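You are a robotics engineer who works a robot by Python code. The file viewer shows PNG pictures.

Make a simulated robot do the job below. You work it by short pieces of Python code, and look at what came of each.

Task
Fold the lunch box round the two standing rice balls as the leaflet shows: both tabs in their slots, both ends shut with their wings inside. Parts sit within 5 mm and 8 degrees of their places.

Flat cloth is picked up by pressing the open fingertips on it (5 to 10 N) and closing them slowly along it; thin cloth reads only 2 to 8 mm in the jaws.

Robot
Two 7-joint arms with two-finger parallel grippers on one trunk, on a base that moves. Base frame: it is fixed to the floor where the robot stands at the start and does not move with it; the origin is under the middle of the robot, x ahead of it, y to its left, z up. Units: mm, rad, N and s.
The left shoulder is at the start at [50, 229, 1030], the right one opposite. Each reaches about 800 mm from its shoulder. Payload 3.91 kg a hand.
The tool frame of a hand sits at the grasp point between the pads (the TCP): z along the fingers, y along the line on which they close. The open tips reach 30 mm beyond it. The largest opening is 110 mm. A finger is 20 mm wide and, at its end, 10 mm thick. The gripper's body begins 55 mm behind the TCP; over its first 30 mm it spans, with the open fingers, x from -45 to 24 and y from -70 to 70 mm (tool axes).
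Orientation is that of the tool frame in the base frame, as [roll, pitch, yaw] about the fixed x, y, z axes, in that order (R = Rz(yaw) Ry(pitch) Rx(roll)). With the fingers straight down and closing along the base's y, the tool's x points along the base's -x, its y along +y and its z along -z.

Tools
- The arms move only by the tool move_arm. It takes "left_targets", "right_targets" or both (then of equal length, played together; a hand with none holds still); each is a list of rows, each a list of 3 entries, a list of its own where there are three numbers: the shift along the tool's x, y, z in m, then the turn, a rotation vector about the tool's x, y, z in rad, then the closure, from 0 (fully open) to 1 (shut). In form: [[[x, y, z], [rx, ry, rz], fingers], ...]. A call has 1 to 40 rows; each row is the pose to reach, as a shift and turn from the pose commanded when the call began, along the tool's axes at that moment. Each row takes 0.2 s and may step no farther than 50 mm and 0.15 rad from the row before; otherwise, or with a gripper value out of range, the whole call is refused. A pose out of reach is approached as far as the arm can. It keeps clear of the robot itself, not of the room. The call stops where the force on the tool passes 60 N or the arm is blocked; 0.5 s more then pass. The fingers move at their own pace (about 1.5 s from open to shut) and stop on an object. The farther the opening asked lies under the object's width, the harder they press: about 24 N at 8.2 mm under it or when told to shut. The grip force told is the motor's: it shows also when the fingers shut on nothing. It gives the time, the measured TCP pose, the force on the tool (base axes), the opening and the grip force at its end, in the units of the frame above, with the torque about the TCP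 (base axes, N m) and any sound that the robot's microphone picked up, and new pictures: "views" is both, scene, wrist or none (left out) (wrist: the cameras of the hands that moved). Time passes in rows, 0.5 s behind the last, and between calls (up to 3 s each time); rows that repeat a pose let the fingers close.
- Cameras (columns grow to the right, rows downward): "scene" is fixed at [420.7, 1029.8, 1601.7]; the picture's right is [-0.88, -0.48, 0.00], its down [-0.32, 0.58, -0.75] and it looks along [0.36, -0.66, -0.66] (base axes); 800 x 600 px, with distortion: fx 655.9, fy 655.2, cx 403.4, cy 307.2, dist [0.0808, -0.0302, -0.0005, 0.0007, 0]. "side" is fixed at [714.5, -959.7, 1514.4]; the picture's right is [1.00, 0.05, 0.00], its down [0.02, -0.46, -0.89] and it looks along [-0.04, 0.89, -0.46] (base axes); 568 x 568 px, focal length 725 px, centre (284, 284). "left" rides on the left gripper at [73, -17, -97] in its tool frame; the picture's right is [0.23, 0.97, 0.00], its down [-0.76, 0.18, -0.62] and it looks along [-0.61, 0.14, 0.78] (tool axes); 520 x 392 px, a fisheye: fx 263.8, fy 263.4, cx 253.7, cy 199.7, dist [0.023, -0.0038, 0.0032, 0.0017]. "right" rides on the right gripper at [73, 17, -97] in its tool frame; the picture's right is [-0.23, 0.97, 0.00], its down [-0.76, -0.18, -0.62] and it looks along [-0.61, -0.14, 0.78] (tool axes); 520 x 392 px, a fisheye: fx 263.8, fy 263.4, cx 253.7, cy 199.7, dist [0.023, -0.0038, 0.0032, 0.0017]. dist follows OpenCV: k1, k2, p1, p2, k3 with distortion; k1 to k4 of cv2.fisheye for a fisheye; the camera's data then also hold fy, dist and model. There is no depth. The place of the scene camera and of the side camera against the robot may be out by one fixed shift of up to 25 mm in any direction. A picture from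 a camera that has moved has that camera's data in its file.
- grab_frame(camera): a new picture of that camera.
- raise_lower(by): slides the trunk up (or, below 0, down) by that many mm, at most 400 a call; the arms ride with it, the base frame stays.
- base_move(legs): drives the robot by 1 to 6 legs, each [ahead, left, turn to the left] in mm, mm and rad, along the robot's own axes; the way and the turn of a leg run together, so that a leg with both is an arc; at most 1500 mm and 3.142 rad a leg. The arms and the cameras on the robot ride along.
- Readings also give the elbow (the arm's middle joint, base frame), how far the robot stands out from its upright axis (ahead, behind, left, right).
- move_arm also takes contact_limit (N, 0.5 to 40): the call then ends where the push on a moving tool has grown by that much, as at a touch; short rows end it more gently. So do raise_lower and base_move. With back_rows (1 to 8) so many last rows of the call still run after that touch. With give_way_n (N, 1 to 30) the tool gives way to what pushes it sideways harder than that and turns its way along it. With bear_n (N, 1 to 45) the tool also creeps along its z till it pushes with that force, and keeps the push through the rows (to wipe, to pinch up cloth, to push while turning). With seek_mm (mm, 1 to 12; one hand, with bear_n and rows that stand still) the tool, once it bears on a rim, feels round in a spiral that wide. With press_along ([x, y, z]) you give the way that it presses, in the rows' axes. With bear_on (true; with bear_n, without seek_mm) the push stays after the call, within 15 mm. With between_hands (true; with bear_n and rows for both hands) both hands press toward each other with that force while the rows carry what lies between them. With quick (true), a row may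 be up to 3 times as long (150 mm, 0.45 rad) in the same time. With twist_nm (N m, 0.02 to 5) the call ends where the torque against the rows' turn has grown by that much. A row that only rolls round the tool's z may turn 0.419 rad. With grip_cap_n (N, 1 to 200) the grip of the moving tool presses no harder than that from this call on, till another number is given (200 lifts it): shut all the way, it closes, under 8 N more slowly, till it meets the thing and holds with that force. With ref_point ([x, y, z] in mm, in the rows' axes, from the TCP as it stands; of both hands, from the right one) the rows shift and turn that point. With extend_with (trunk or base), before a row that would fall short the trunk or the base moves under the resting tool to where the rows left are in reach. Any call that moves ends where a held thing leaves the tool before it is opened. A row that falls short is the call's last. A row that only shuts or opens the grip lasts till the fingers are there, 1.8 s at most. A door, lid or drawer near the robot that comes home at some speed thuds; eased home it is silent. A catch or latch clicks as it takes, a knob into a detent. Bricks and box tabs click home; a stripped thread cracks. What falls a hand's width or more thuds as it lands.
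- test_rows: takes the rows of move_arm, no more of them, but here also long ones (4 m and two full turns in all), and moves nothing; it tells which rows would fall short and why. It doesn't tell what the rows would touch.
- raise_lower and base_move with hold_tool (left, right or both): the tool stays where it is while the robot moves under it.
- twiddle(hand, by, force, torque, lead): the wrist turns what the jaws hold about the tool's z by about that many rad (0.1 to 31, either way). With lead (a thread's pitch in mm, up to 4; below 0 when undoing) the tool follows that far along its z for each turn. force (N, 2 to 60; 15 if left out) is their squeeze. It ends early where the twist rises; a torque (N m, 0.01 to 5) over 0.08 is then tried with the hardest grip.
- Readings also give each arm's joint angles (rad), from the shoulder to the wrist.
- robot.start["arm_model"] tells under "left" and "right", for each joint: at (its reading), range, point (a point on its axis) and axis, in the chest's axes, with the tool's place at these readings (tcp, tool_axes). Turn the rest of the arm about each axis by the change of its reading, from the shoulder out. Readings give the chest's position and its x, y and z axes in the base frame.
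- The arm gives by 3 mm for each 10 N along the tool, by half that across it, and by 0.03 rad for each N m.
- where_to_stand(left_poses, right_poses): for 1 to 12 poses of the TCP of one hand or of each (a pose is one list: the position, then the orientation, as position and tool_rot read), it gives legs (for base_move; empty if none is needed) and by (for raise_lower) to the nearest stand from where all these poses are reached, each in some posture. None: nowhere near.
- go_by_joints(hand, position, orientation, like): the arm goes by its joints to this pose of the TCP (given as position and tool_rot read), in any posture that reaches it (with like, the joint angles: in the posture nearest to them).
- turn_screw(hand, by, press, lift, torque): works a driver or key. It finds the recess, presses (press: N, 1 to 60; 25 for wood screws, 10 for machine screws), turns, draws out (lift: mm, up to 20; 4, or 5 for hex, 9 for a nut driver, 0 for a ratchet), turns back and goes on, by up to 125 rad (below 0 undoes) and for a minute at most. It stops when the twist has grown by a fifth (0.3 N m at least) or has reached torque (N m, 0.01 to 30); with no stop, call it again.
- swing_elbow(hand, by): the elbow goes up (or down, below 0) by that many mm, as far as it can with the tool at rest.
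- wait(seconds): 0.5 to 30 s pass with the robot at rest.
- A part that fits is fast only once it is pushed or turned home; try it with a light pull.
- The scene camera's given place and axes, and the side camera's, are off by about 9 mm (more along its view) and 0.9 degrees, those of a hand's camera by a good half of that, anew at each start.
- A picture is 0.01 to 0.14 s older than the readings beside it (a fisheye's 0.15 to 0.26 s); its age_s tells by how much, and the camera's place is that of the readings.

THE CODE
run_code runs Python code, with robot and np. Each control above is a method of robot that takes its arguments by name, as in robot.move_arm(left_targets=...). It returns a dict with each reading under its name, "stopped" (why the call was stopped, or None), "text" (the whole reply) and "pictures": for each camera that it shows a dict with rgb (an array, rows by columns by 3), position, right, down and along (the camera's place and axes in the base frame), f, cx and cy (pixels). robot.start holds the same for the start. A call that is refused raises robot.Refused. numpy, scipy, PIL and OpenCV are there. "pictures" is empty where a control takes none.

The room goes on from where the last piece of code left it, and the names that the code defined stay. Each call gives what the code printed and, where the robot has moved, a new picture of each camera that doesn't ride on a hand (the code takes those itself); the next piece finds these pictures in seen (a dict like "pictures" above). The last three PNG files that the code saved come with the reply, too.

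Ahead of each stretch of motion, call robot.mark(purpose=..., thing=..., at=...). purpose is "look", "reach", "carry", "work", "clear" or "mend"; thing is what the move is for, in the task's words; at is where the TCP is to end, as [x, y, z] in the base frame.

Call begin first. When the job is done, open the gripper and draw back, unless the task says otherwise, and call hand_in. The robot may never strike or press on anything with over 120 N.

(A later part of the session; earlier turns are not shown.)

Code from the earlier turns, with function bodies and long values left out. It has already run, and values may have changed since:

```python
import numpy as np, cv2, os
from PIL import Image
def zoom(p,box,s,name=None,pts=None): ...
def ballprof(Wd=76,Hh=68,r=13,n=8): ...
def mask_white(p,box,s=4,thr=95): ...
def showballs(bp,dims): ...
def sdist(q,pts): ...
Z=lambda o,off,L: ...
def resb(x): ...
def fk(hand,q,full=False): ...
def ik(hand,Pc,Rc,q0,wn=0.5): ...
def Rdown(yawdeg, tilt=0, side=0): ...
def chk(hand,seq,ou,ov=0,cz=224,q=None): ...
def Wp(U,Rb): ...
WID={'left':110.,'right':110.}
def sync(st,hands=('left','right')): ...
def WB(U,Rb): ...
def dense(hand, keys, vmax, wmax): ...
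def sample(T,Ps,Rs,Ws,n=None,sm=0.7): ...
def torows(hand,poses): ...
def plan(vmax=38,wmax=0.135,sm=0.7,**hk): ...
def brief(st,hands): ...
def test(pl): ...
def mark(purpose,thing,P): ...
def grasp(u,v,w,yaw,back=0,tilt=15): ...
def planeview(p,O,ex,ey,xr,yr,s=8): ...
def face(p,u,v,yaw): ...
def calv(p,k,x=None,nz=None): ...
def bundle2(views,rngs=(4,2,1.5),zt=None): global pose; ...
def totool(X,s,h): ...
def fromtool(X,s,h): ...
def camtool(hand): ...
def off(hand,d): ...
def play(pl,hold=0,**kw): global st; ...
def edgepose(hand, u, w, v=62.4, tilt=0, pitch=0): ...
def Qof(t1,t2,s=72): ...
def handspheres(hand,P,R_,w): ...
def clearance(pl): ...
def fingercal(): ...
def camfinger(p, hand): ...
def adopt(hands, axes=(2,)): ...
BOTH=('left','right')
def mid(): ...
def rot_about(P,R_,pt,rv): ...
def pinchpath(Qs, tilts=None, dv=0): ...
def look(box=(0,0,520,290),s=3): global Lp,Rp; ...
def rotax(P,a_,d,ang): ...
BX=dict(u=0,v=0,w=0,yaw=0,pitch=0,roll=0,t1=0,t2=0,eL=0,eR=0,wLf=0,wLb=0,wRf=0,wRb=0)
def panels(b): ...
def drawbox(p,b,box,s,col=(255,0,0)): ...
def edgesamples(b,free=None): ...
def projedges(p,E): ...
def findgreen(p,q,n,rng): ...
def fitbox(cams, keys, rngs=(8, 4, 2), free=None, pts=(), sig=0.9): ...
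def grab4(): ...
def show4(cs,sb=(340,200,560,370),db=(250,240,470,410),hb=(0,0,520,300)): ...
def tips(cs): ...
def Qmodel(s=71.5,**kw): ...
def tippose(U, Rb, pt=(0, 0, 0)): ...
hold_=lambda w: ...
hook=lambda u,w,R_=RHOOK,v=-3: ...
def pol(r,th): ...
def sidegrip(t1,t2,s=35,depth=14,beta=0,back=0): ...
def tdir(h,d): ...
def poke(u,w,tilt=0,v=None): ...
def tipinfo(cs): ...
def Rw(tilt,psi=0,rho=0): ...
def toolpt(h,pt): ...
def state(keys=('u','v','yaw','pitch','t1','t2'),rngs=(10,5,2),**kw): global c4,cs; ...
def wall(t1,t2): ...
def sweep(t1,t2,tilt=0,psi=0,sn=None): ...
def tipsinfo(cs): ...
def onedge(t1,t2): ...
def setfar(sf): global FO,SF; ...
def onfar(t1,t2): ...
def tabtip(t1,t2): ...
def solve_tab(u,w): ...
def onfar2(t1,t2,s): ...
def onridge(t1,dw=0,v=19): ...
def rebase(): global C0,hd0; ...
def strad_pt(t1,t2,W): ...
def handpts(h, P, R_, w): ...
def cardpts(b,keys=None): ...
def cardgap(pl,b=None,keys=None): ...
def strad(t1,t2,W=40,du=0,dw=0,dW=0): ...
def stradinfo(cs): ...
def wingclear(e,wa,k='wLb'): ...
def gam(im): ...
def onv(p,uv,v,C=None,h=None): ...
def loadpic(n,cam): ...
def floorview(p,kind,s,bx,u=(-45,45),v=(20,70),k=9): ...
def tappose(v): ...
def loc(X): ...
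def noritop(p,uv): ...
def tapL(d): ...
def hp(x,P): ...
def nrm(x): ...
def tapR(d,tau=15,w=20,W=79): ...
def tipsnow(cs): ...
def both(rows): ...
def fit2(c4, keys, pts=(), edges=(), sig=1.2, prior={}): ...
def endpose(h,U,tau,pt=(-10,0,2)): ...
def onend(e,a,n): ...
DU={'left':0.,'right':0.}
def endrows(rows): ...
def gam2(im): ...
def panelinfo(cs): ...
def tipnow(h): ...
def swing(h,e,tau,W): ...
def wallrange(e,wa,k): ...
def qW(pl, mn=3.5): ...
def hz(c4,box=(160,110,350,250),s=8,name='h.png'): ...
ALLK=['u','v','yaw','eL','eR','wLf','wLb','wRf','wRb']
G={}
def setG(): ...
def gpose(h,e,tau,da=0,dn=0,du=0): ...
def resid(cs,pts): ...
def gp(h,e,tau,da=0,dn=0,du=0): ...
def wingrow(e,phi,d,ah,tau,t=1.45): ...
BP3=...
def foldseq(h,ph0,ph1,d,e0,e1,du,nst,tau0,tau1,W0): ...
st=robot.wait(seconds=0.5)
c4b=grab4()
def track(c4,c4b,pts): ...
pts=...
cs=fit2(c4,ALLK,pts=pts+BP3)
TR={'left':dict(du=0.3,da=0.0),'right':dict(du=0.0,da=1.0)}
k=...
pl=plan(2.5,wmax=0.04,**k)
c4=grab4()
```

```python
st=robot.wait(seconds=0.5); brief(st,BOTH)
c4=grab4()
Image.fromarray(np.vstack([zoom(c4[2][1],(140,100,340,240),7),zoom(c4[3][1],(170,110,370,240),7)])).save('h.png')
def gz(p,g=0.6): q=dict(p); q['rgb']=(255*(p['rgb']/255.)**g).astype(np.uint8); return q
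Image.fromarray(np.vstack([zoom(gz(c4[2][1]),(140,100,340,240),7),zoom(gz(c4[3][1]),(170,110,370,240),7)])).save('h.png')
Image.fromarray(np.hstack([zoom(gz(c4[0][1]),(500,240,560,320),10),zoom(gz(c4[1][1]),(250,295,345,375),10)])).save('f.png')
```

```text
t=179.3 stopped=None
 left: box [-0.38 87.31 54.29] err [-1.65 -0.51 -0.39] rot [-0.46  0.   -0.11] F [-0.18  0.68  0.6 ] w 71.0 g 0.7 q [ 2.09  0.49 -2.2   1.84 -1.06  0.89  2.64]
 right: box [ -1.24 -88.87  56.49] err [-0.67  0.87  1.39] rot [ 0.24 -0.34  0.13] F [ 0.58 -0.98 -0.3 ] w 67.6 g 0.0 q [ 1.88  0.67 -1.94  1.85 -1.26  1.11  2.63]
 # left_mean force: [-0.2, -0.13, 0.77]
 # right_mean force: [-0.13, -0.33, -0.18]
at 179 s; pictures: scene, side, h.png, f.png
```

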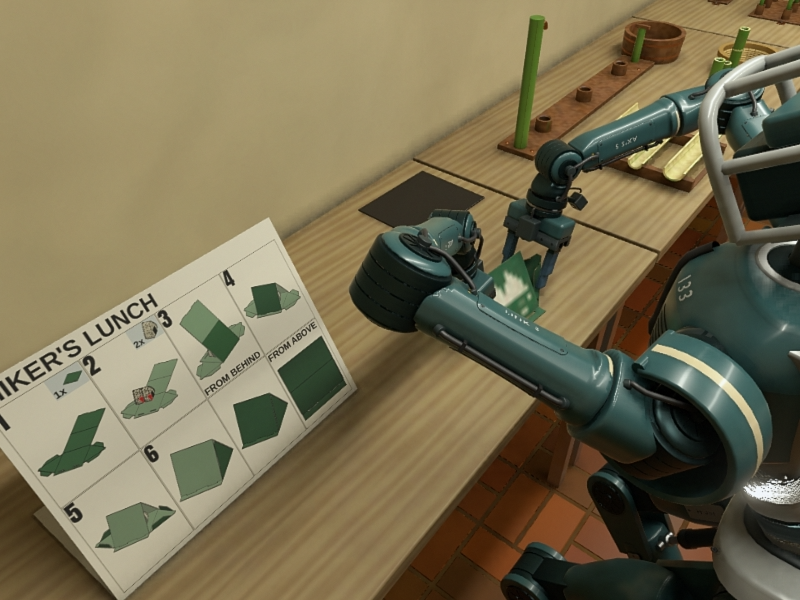

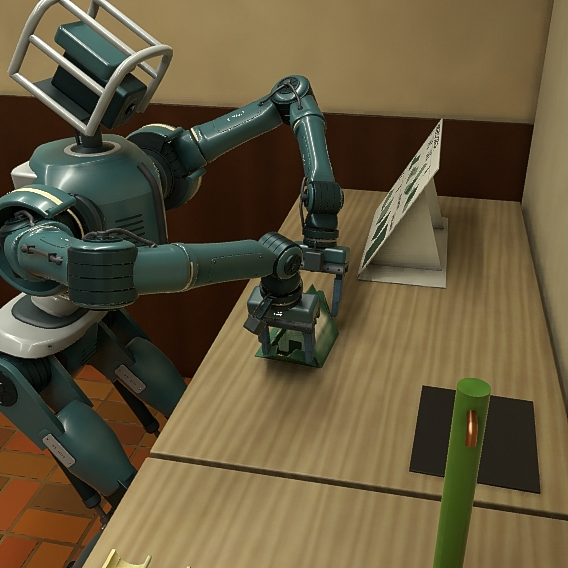

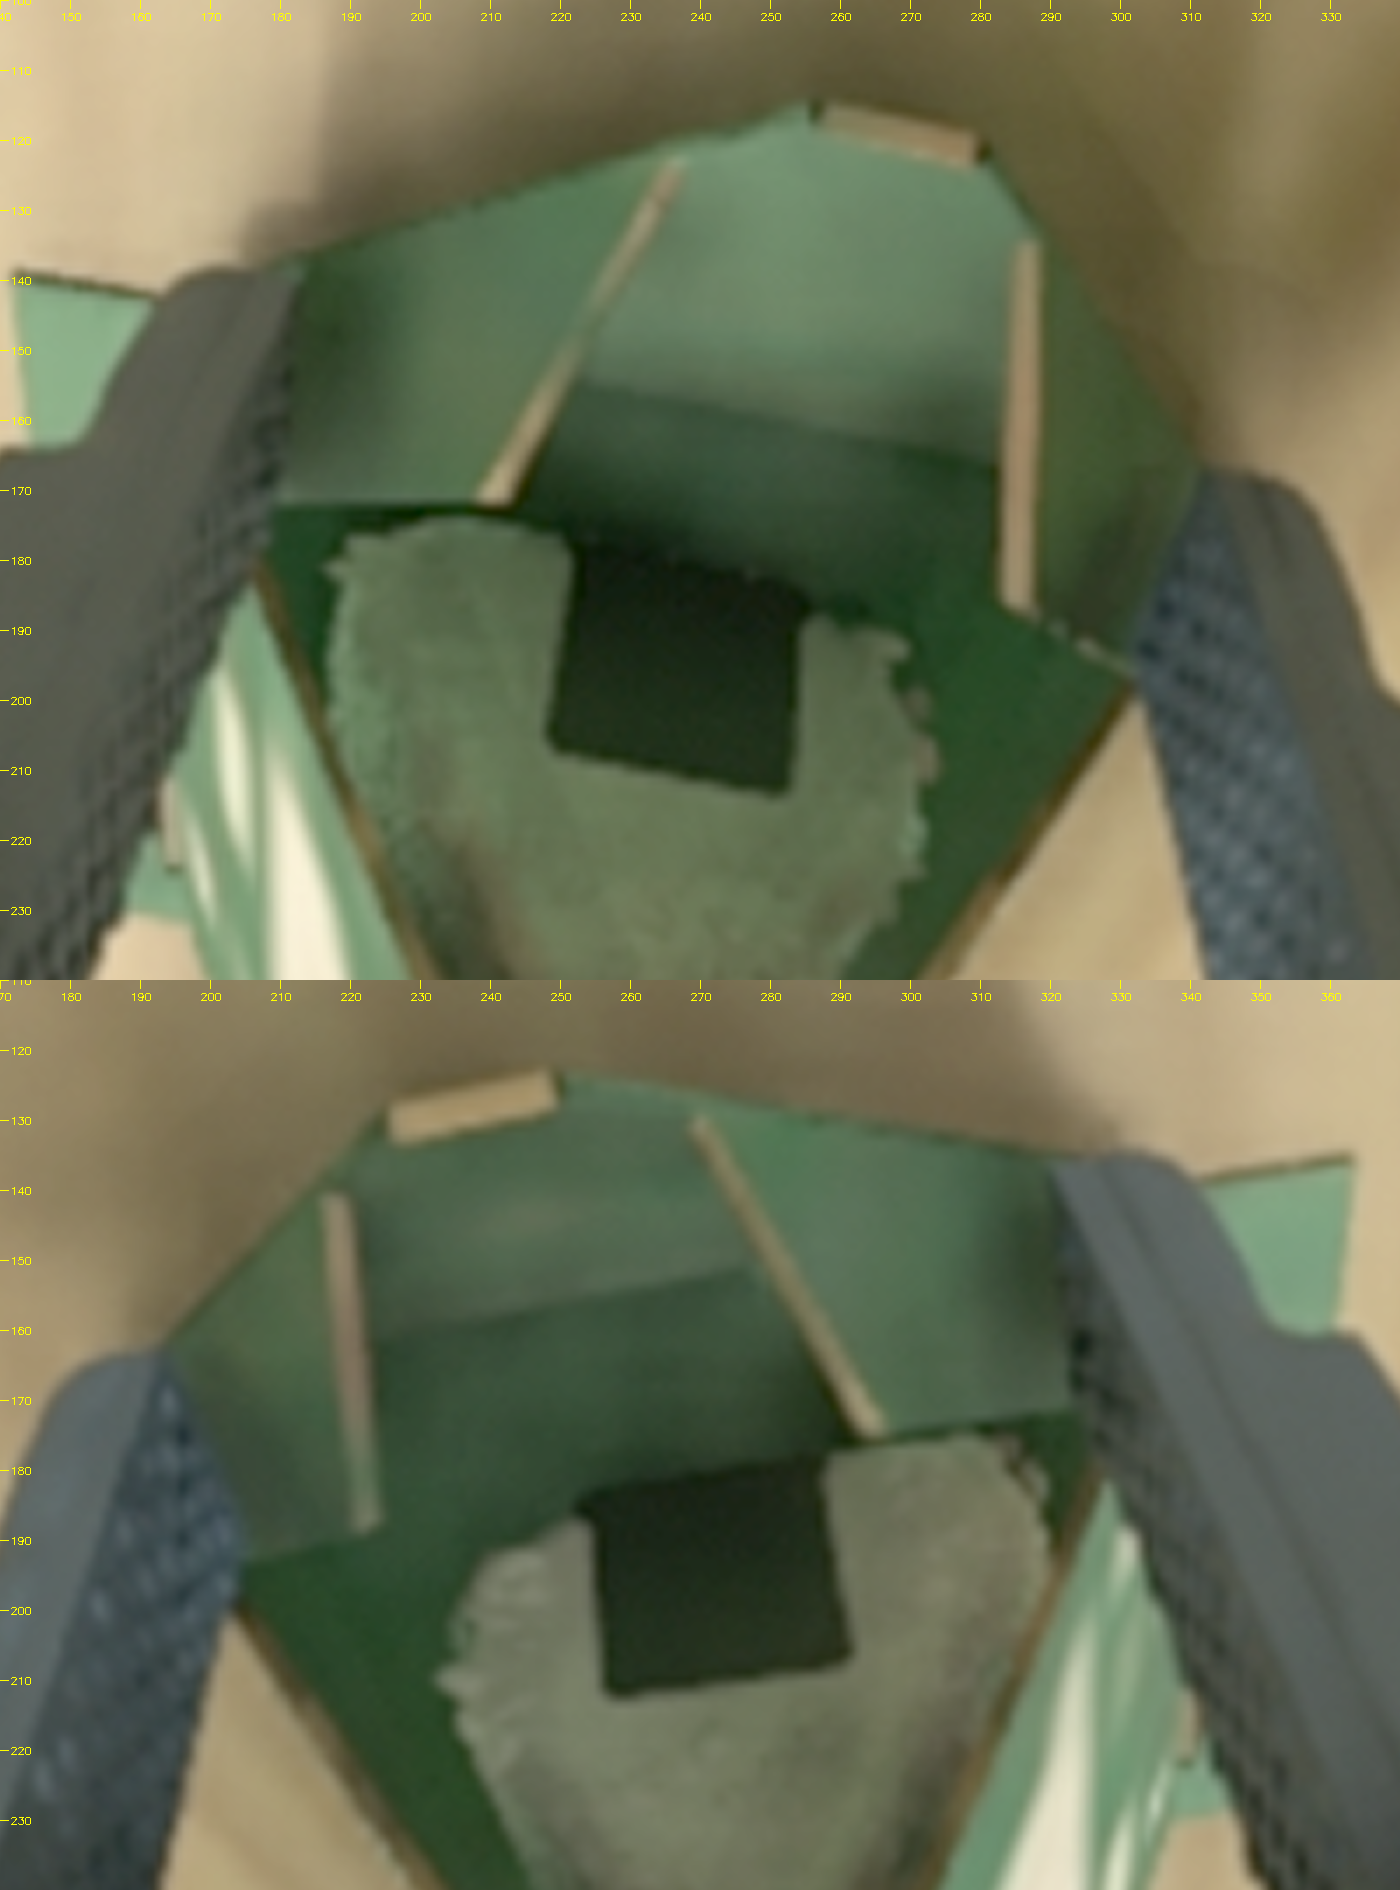

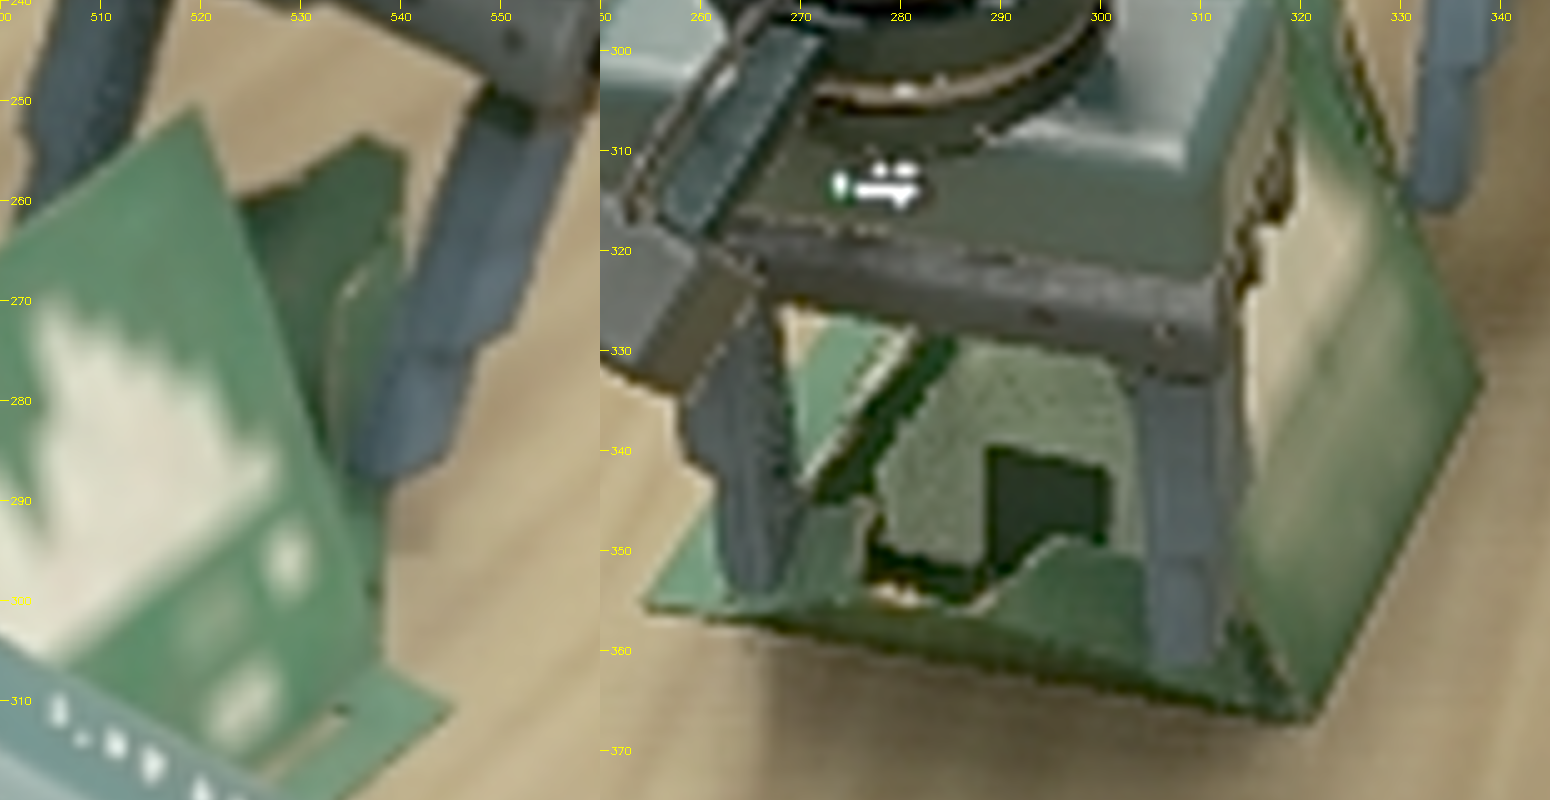

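```python
pts=[(2,'endL',3,(255.5,115.8)),(2,'endL',4,(281.3,121.8)),(2,'wLf',3,(236.7,123)),(2,'wLf',2,(210.3,171.8)),(2,'wLb',3,(286.7,134.5)),(2,'wLb',2,(285.2,186.7)),(2,'base',0,(142,138.5)),
(3,'endR',4,(224,131)),(3,'endR',3,(251.3,125)),(3,'wRb',3,(217.8,140.5)),(3,'wRb',2,(222.6,188.5)),(3,'wRf',3,(269.5,129.3)),(3,'wRf',2,(295.3,175)),(3,'base',3,(363.5,135.3)),
(1,'endL',3,(317,289.7)),(1,'endL',4,(322.5,290.4)),(0,'endR',4,(536.5,253.3)),(0,'endR',3,(540.6,255.8)),(1,'endR',3,(276.8,354.2)),(1,'endR',4,(283.6,355.2)),(1,'wRf',2,(276.3,344.8)),(1,'wRb',2,(295.3,348.5)),(1,'base',3,(254.3,355.7))]
BX.update(eL=35,eR=40)
cs=fit2(c4,ALLK,pts=pts+BP3); panelinfo(cs); resid(cs,pts+BP3)
pn=panels(BX)
for k in ('wLf','wLb','wRf','wRb'): X=loc(pn[k][1]); print(k,X,'inside by',round(float(((55.7-abs(X[0]))*0.866-(X[2]-0.75)*0.5)-1.5),2))
```

```text
rms 0.54 {'u': (0.1, 0.4), 'v': (-0.1, 0.5), 'yaw': (-0.1, 0.2), 'eL': (35.6, 0.6), 'eR': (39.7, 0.3), 'wLf': (105.5, 1.0), 'wLb': (101.2, 1.1), 'wRf': (105.4, 1.0), 'wRb': (105.7, 1.1)} [-1.36  0.12 -0.49  0.85  0.49 -0.61]
left cam [ 0.57 71.36 29.66] a 24.1 n 18.3
left read [-0.31 70.18 29.75] a 23.2 n 19.1
left cmd [ 1.08 70.69 30.14] a 23.8 n 19.1
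right cam [  0.19 -71.03  30.4 ] a 25.6 n 17.3
right read [ -1.03 -71.45  32.05] a 27.0 n 18.3
right cmd [ -0.51 -72.47  30.56] a 26.8 n 16.5
[(2, 'endL', 3, [-0.8, 1.1]), (2, 'endL', 4, [0.4, 1.3]), (2, 'wLf', 3, [-0.7, -0.7]), (2, 'wLf', 2, [-0.0, -0.4]), (2, 'wLb', 3, [1.8, -0.5]), (2, 'wLb', 2, [0.1, -0.4]), (2, 'base', 0, [-0.0, 1.3]), (3, 'endR', 4, [-0.3, 1.0]), (3, 'endR', 3, [0.3, 0.8]), (3, 'wRb', 3, [-1.5, -0.3]), (3, 'wRb', 2, [-0.1, -0.4]), (3, 'wRf', 3, [0.9, -0.7]), (3, 'wRf', 2, [0.2, -0.4]), (3, 'base', 3, [-0.0, 0.8]), (1, 'endL', 3, [0.9, 0.0]), (1, 'endL', 4, [0.4, 0.0]), (0, 'endR', 4, [-0.5, -0.0]), (0, 'endR', 3, [0.1, -0.2]), (1, 'endR', 3, [-0.0, 0.1]), (1, 'endR', 4, [-1.0, 0.1]), (1, 'wRf', 2, [0.3, 0.4]), (1, 'wRb', 2, [1.1, 0.2]), (1, 'base', 3, [-0.4, -0.2]), (0, 'base', 3, [0.3, 0.0]), (0, 'back', 2, [-0.1, 0.7]), (1, 'back', 1, [-0.4, 0.0]), (1, 'base', 1, [0.0, -0.0]), (1, 'base', 2, [0.1, 0.1])]
wLf [-39.81  61.85  23.51] inside by 0.88
wLb [41.04 62.22 24.19] inside by -0.52
wRf [-39.83 -60.2   23.42] inside by 0.9
wRb [ 39.75 -60.18  23.37] inside by 1.01
at 179 s; pictures: none, as the robot has not moved
```

```python
setG()
h='left'; eL=G[h]['e']; tl=14.5
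pl={h:[(*gpose(h,eL-0.8,tl+1,0,0,-0.6),70.7),(*gpose(h,eL-1.2,tl+2,0.6,0,-0.6),67.2),(*gpose(h,eL-1.3,tl+3,1.2,0,-0.6),67.2),(*gpose(h,eL-1.3,tl+3.5,1.2,0,-0.6),67.2),(*gpose(h,eL-1.3,tl+3.6,1.2,0,-0.6),67.2)]}
mark('mend','the left wings of the lunch box',pl[h][-1][0])
play(pl)
st=robot.wait(seconds=0.5); brief(st,BOTH)
c4b=grab4(); pts2=track(c4,c4b,[p for p in pts if p[0]>=2]); c4=c4b
Image.fromarray(np.vstack([zoom(gz(c4[2][1]),(140,100,340,240),7,pts=[p[3] for p in pts2 if p[0]==2]),zoom(gz(c4[3][1]),(170,110,370,240),7,pts=[p[3] for p in pts2 if p[0]==3])])).save('h.png')
Image.fromarray(np.hstack([zoom(gz(c4[0][1]),(500,240,560,320),10),zoom(gz(c4[1][1]),(250,280,345,360),10)])).save('f.png')
```

```text
{'left': {'u': np.float64(1.2661884604229028), 'e': 35.57534014206923, 'a': np.float64(23.783870871038808), 'n': np.float64(19.122427749635502)}, 'right': {'u': np.float64(-0.5702626171888145), 'e': 39.73681484411502, 'a': np.float64(26.851788201960364), 'n': np.float64(16.439284380091486)}}
t=180.9 stopped=None
 left: box [-0.77 90.31 52.59] err [-1.44 -0.79 -1.44] rot [-0.55  0.22 -0.16] F [-0.05  0.19  0.3 ] w 65.3 g 0.7 q [ 2.07  0.54 -2.2   1.87 -1.06  0.86  2.62]
 # left joints allow a turn about the tool's z of: [5.76, -0.698]
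t=181.5 stopped=None
 left: box [-0.87 90.28 52.99] err [-1.54 -0.82 -1.04] rot [-0.55  0.34 -0.16] F [0.49 1.27 1.5 ] w 69.9 g 1.0 q [ 2.08  0.54 -2.2   1.87 -1.06  0.86  2.62]
 right: box [ -1.34 -88.89  56.59] err [-0.77  0.84  1.49] rot [ 0.24 -0.34  0.13] F [-0.64 -1.1   0.  ] w 67.6 g 0.9 q [ 1.88  0.67 -1.94  1.85 -1.26  1.11  2.63]
 # left_mean force: [0.1, 0.29, -0.01]
 # right_mean force: [-0.23, -0.6, 0.57]
[[31.6, 10.4], [9.7, -47.3], [14.6, -45.0], [-4.2, -14.1], [7.4, -43.3], [8.0, -19.4], [1.8, -0.2], [-0.1, -0.1], [-0.4, -0.1], [-0.2, 0.2], [-0.0, 0.1], [0.0, 0.2], [-0.0, -0.3], [0.1, -0.1]]
at 182 s; pictures: scene, side, h.png, f.png
```

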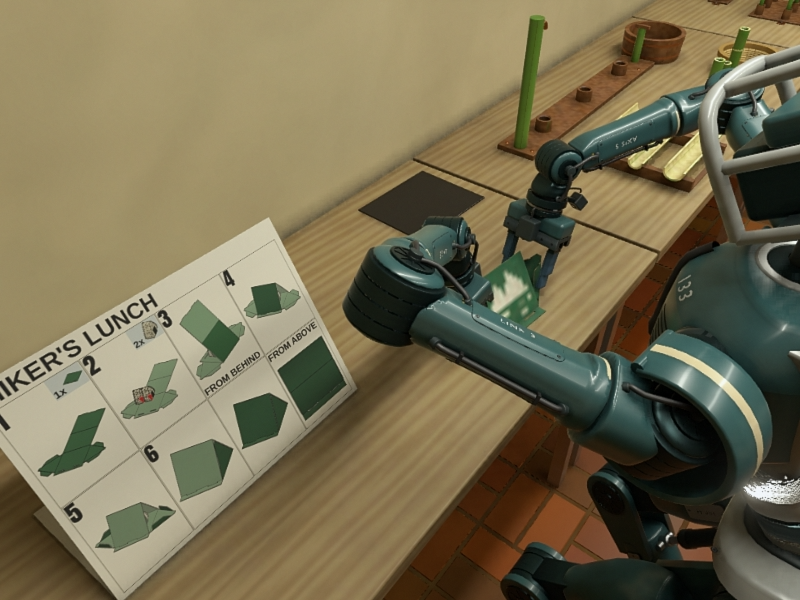

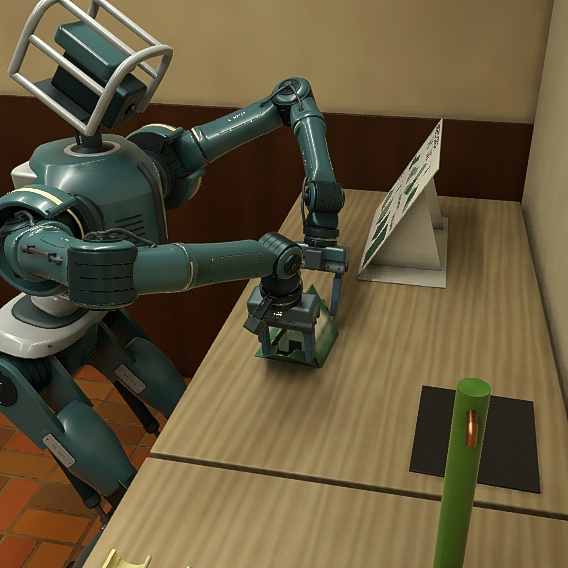

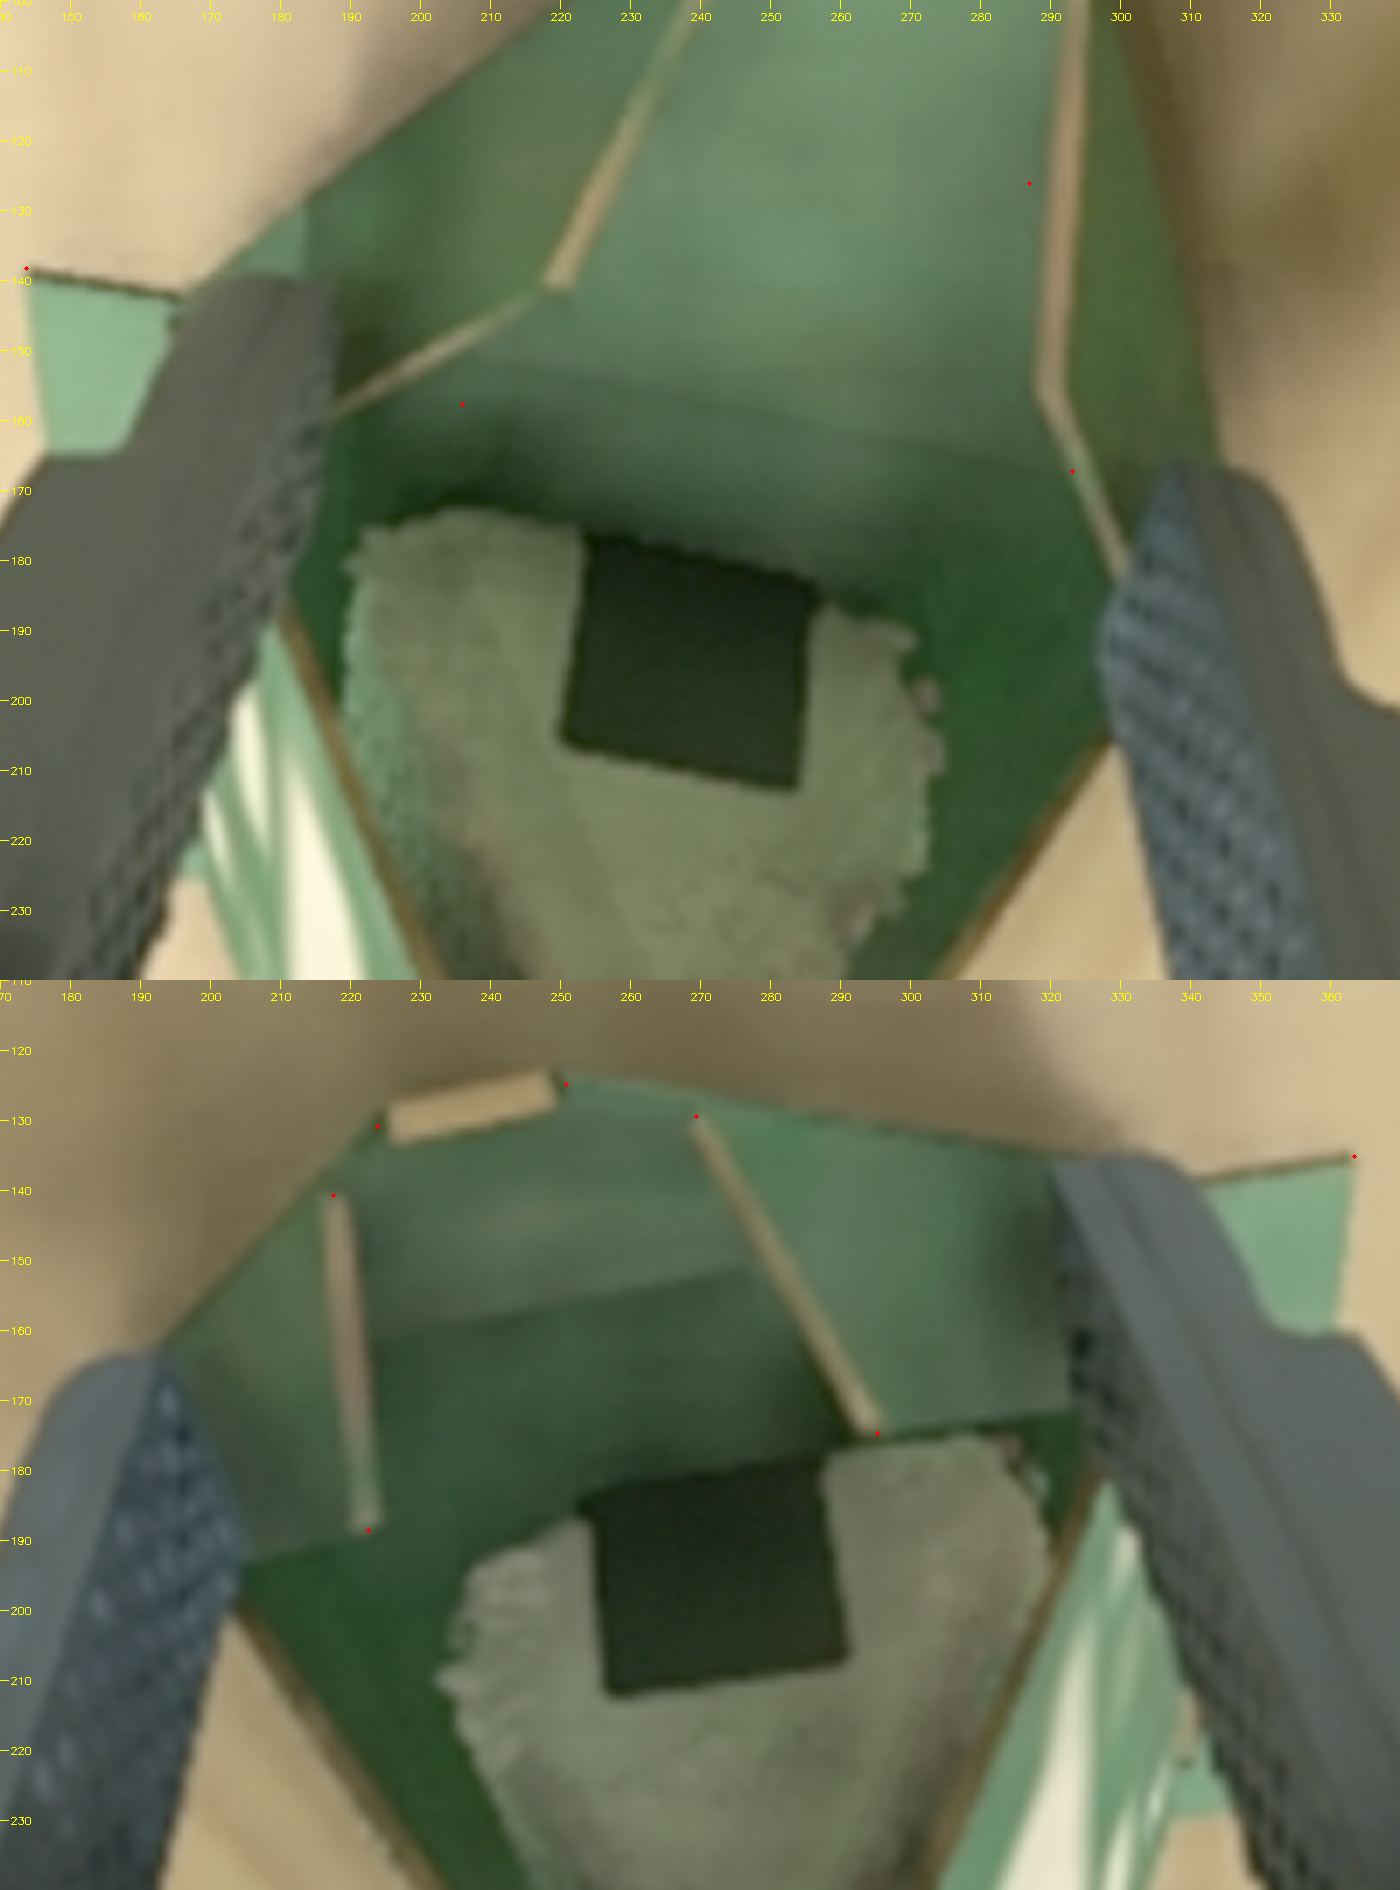

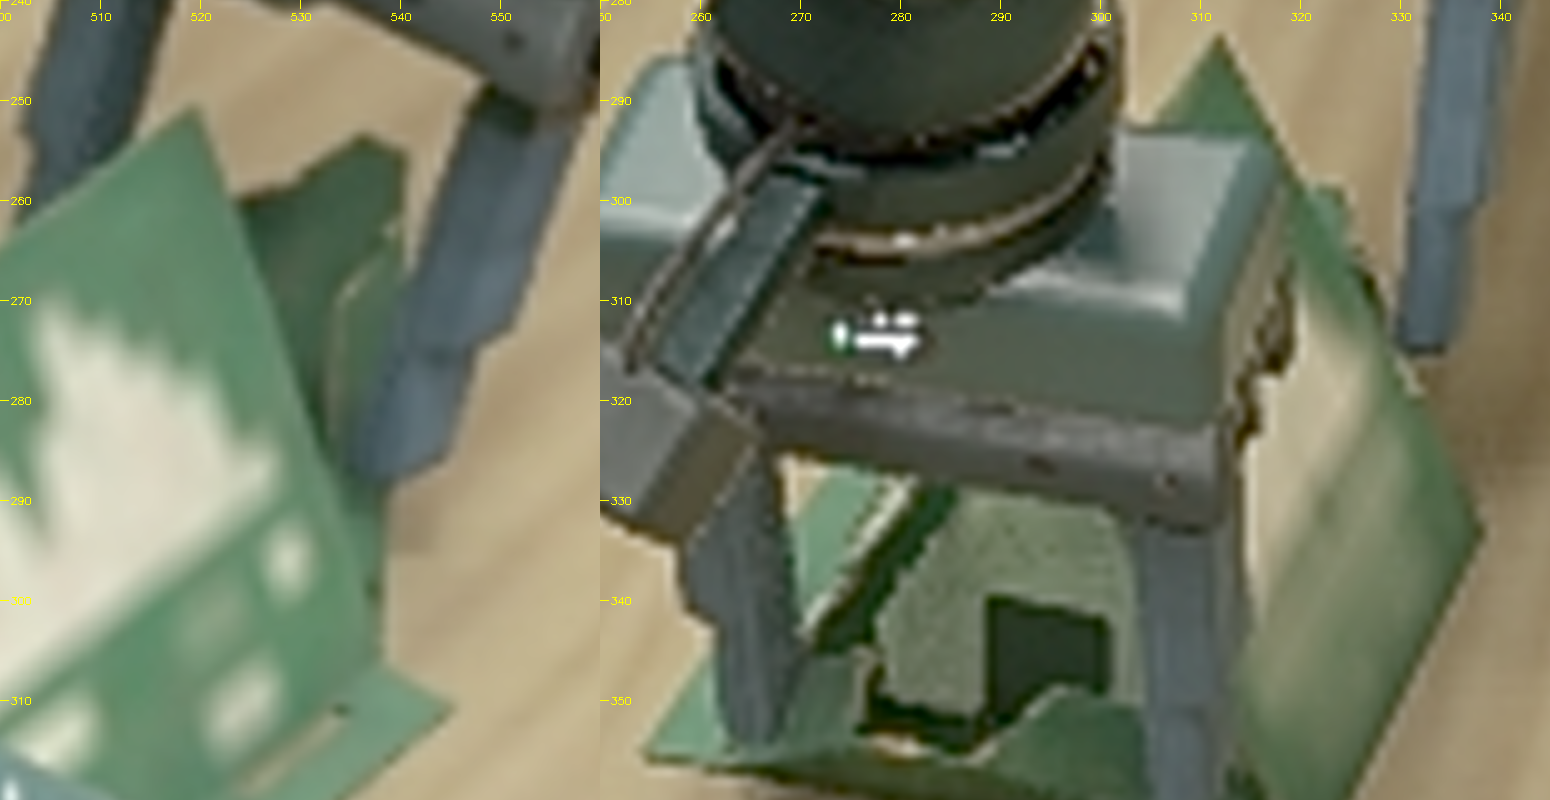

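```python
DU['left']=0.8
r58=wingrow(28.5,58,15.5,29.5,26)
def one(h,rows): return {h:endrows(rows)[h]}
k=one('left',[(30,27,21,21,84),(29,33,19.5,24,102),(*r58[:4],102)])
pl=qW(plan(6,**k)); print([round(float(x[2]),1) for x in pl['left']]); print(np.round(r58,1))
mark('mend','the left wings of the lunch box',pl['left'][-1][0])
play(pl,hold=1,grip_cap_n=200)
c4b=grab4(); pts2=track(c4,c4b,[p for p in pts2 if p[0]==3]); c4=c4b
Image.fromarray(np.vstack([zoom(gz(c4[2][1]),(140,100,340,240),7),zoom(gz(c4[3][1]),(170,110,370,240),7,pts=[p[3] for p in pts2 if p[0]==3])])).save('h.png')
Image.fromarray(np.hstack([zoom(gz(c4[0][1]),(500,240,560,320),10),zoom(gz(c4[1][1]),(250,280,345,360),10)])).save('f.png')
```

```text
[67.2, 79.9, 91.8, 102.0, 102.0, 102.0, 102.0]
[28.5 33.6 13.1 26.  89.6]
t=183.3 stopped=None
 left: box [ -0.54 106.01  48.59] err [-1.34 -1.79 -0.33] rot [-0.56  0.1   0.1 ] F [-0.54 -1.08  0.2 ] w 101.7 g 0.1 q [ 2.01  0.68 -2.17  1.9  -1.05  0.79  2.5 ]
 # left joints allow a turn about the tool's z of: [5.585, -0.873]
[[-0.10000000149011612, -0.30000001192092896], [-0.10000000149011612, -0.4000000059604645], [-0.0, -0.4000000059604645], [-0.0, -0.20000000298023224], [-0.0, -0.10000000149011612], [0.20000000298023224, 0.0], [-0.10000000149011612, 0.0]]
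at 183 s; pictures: scene, side, h.png, f.png
```

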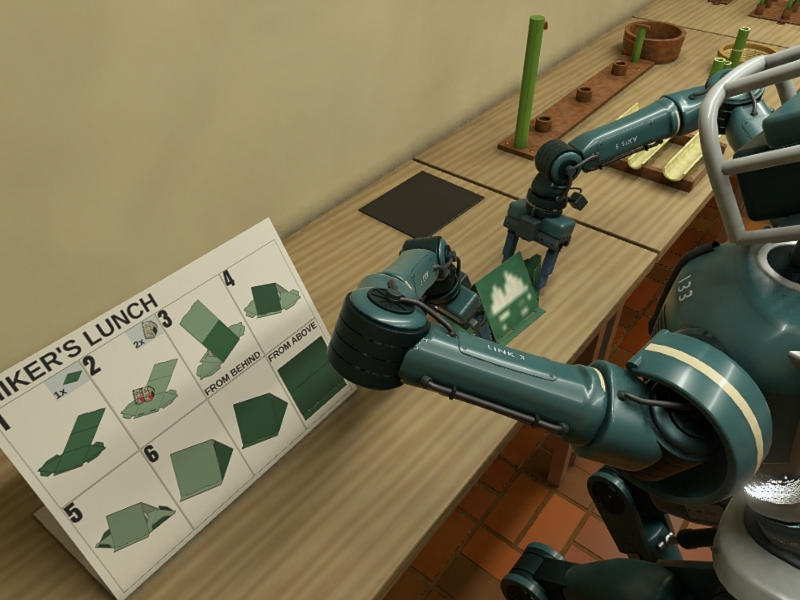

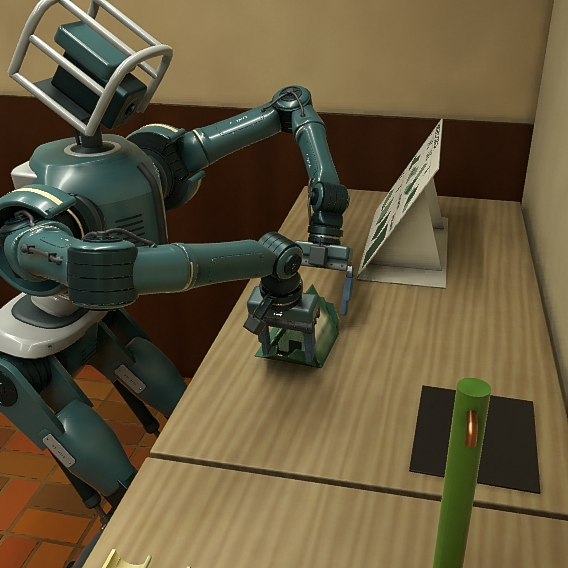

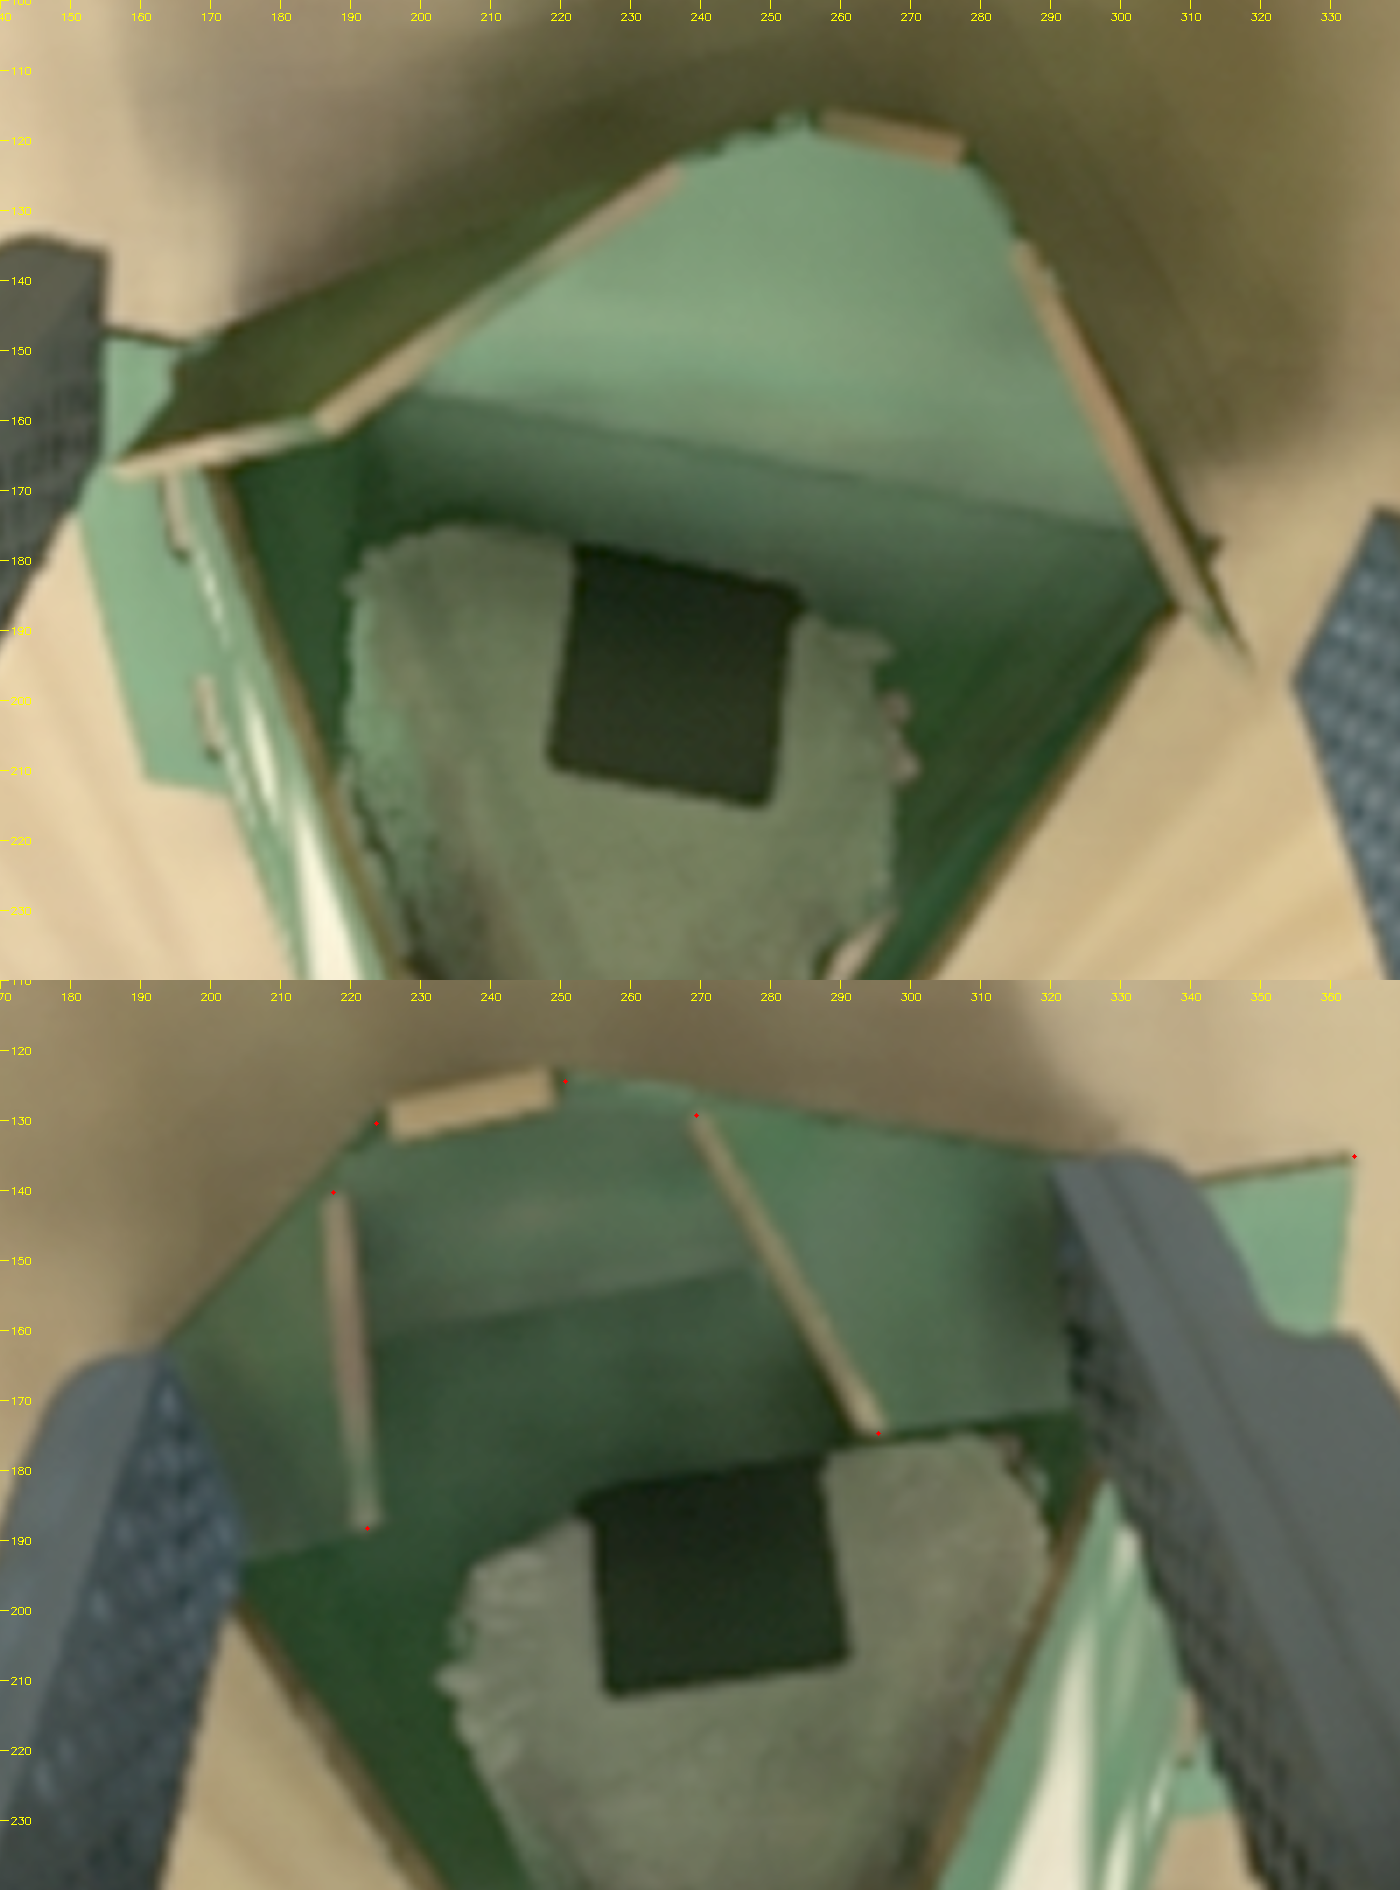

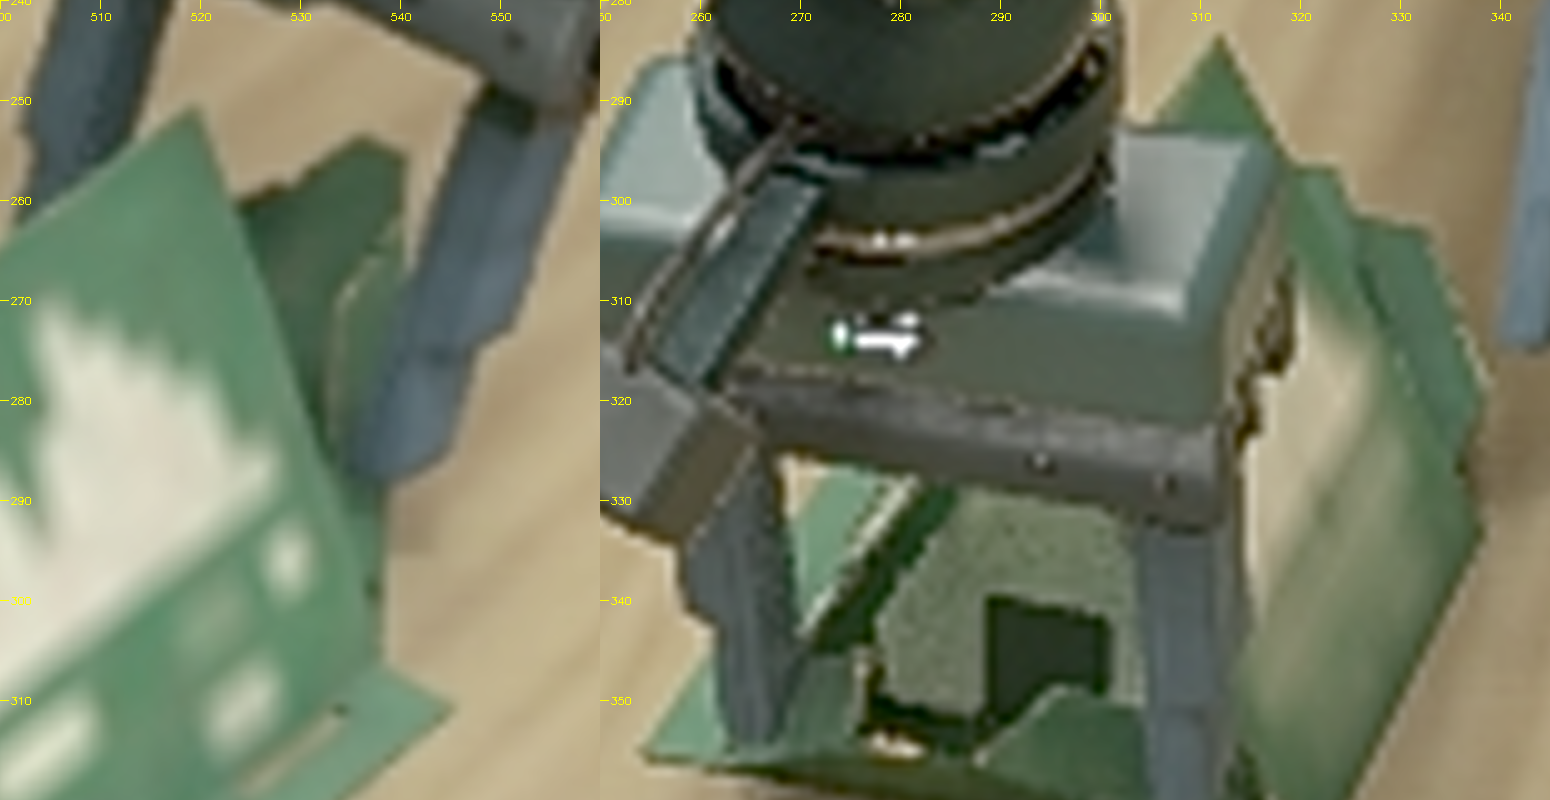

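```python
ptsL=[(2,'endL',3,(255.5,116.3)),(2,'endL',4,(279.5,121.7)),(2,'wLf',3,(237,124)),(2,'wLf',2,(186,160.8)),(2,'wLf',1,(156.3,167)),(2,'wLb',3,(285.5,134.8)),(2,'wLb',1,(319,195.5)),(2,'base',3,(160.7,211.3)),(1,'endL',3,(318.3,296.3)),(1,'endL',4,(323.6,296.8)),(1,'wLb',2,(332.5,302.8)),(1,'wLb',1,(339,319))]
ptsR=pts2+[(0,'endR',4,(536.5,253.3)),(0,'endR',3,(540.6,255.8)),(1,'endR',3,(276.8,354.2)),(1,'endR',4,(283.6,355.2)),(1,'wRf',2,(276.3,344.8)),(1,'wRb',2,(295.3,348.5)),(1,'base',3,(254.3,355.7))]
BX.update(eL=22,wLf=60,wLb=60)
cs=fit2(c4,ALLK,pts=ptsL+ptsR+BP3); panelinfo(cs); resid(cs,ptsL)
```

```text
rms 0.49 {'u': (0.0, 0.3), 'v': (-0.1, 0.4), 'yaw': (-0.1, 0.1), 'eL': (20.8, 0.4), 'eR': (39.7, 0.3), 'wLf': (60.3, 1.1), 'wLb': (59.8, 1.3), 'wRf': (105.0, 1.0), 'wRb': (105.8, 1.1)} [-1.36  0.87 -0.    0.88  0.5  -0.54]
left cam [-0.03 84.51 28.52] a 30.5 n 18.1
left read [-0.42 84.03 27.97] a 29.9 n 17.7
left cmd [ 0.65 85.78 28.34] a 31.7 n 17.5
right cam [  0.17 -70.91  30.39] a 25.5 n 17.4
right read [ -1.09 -71.43  32.15] a 27.0 n 18.4
right cmd [ -0.47 -72.42  30.56] a 26.8 n 16.5
[(2, 'endL', 3, [-0.9, 0.4]), (2, 'endL', 4, [0.0, 0.6]), (2, 'wLf', 3, [-0.2, -0.8]), (2, 'wLf', 2, [-0.0, -0.7]), (2, 'wLf', 1, [0.3, 0.4]), (2, 'wLb', 3, [0.4, -1.0]), (2, 'wLb', 1, [0.1, 1.4]), (2, 'base', 3, [0.2, -0.1]), (1, 'endL', 3, [0.7, -0.3]), (1, 'endL', 4, [0.3, -0.1]), (1, 'wLb', 2, [0.3, -0.3]), (1, 'wLb', 1, [0.1, -0.0])]
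at 183 s; pictures: none, as the robot has not moved
```

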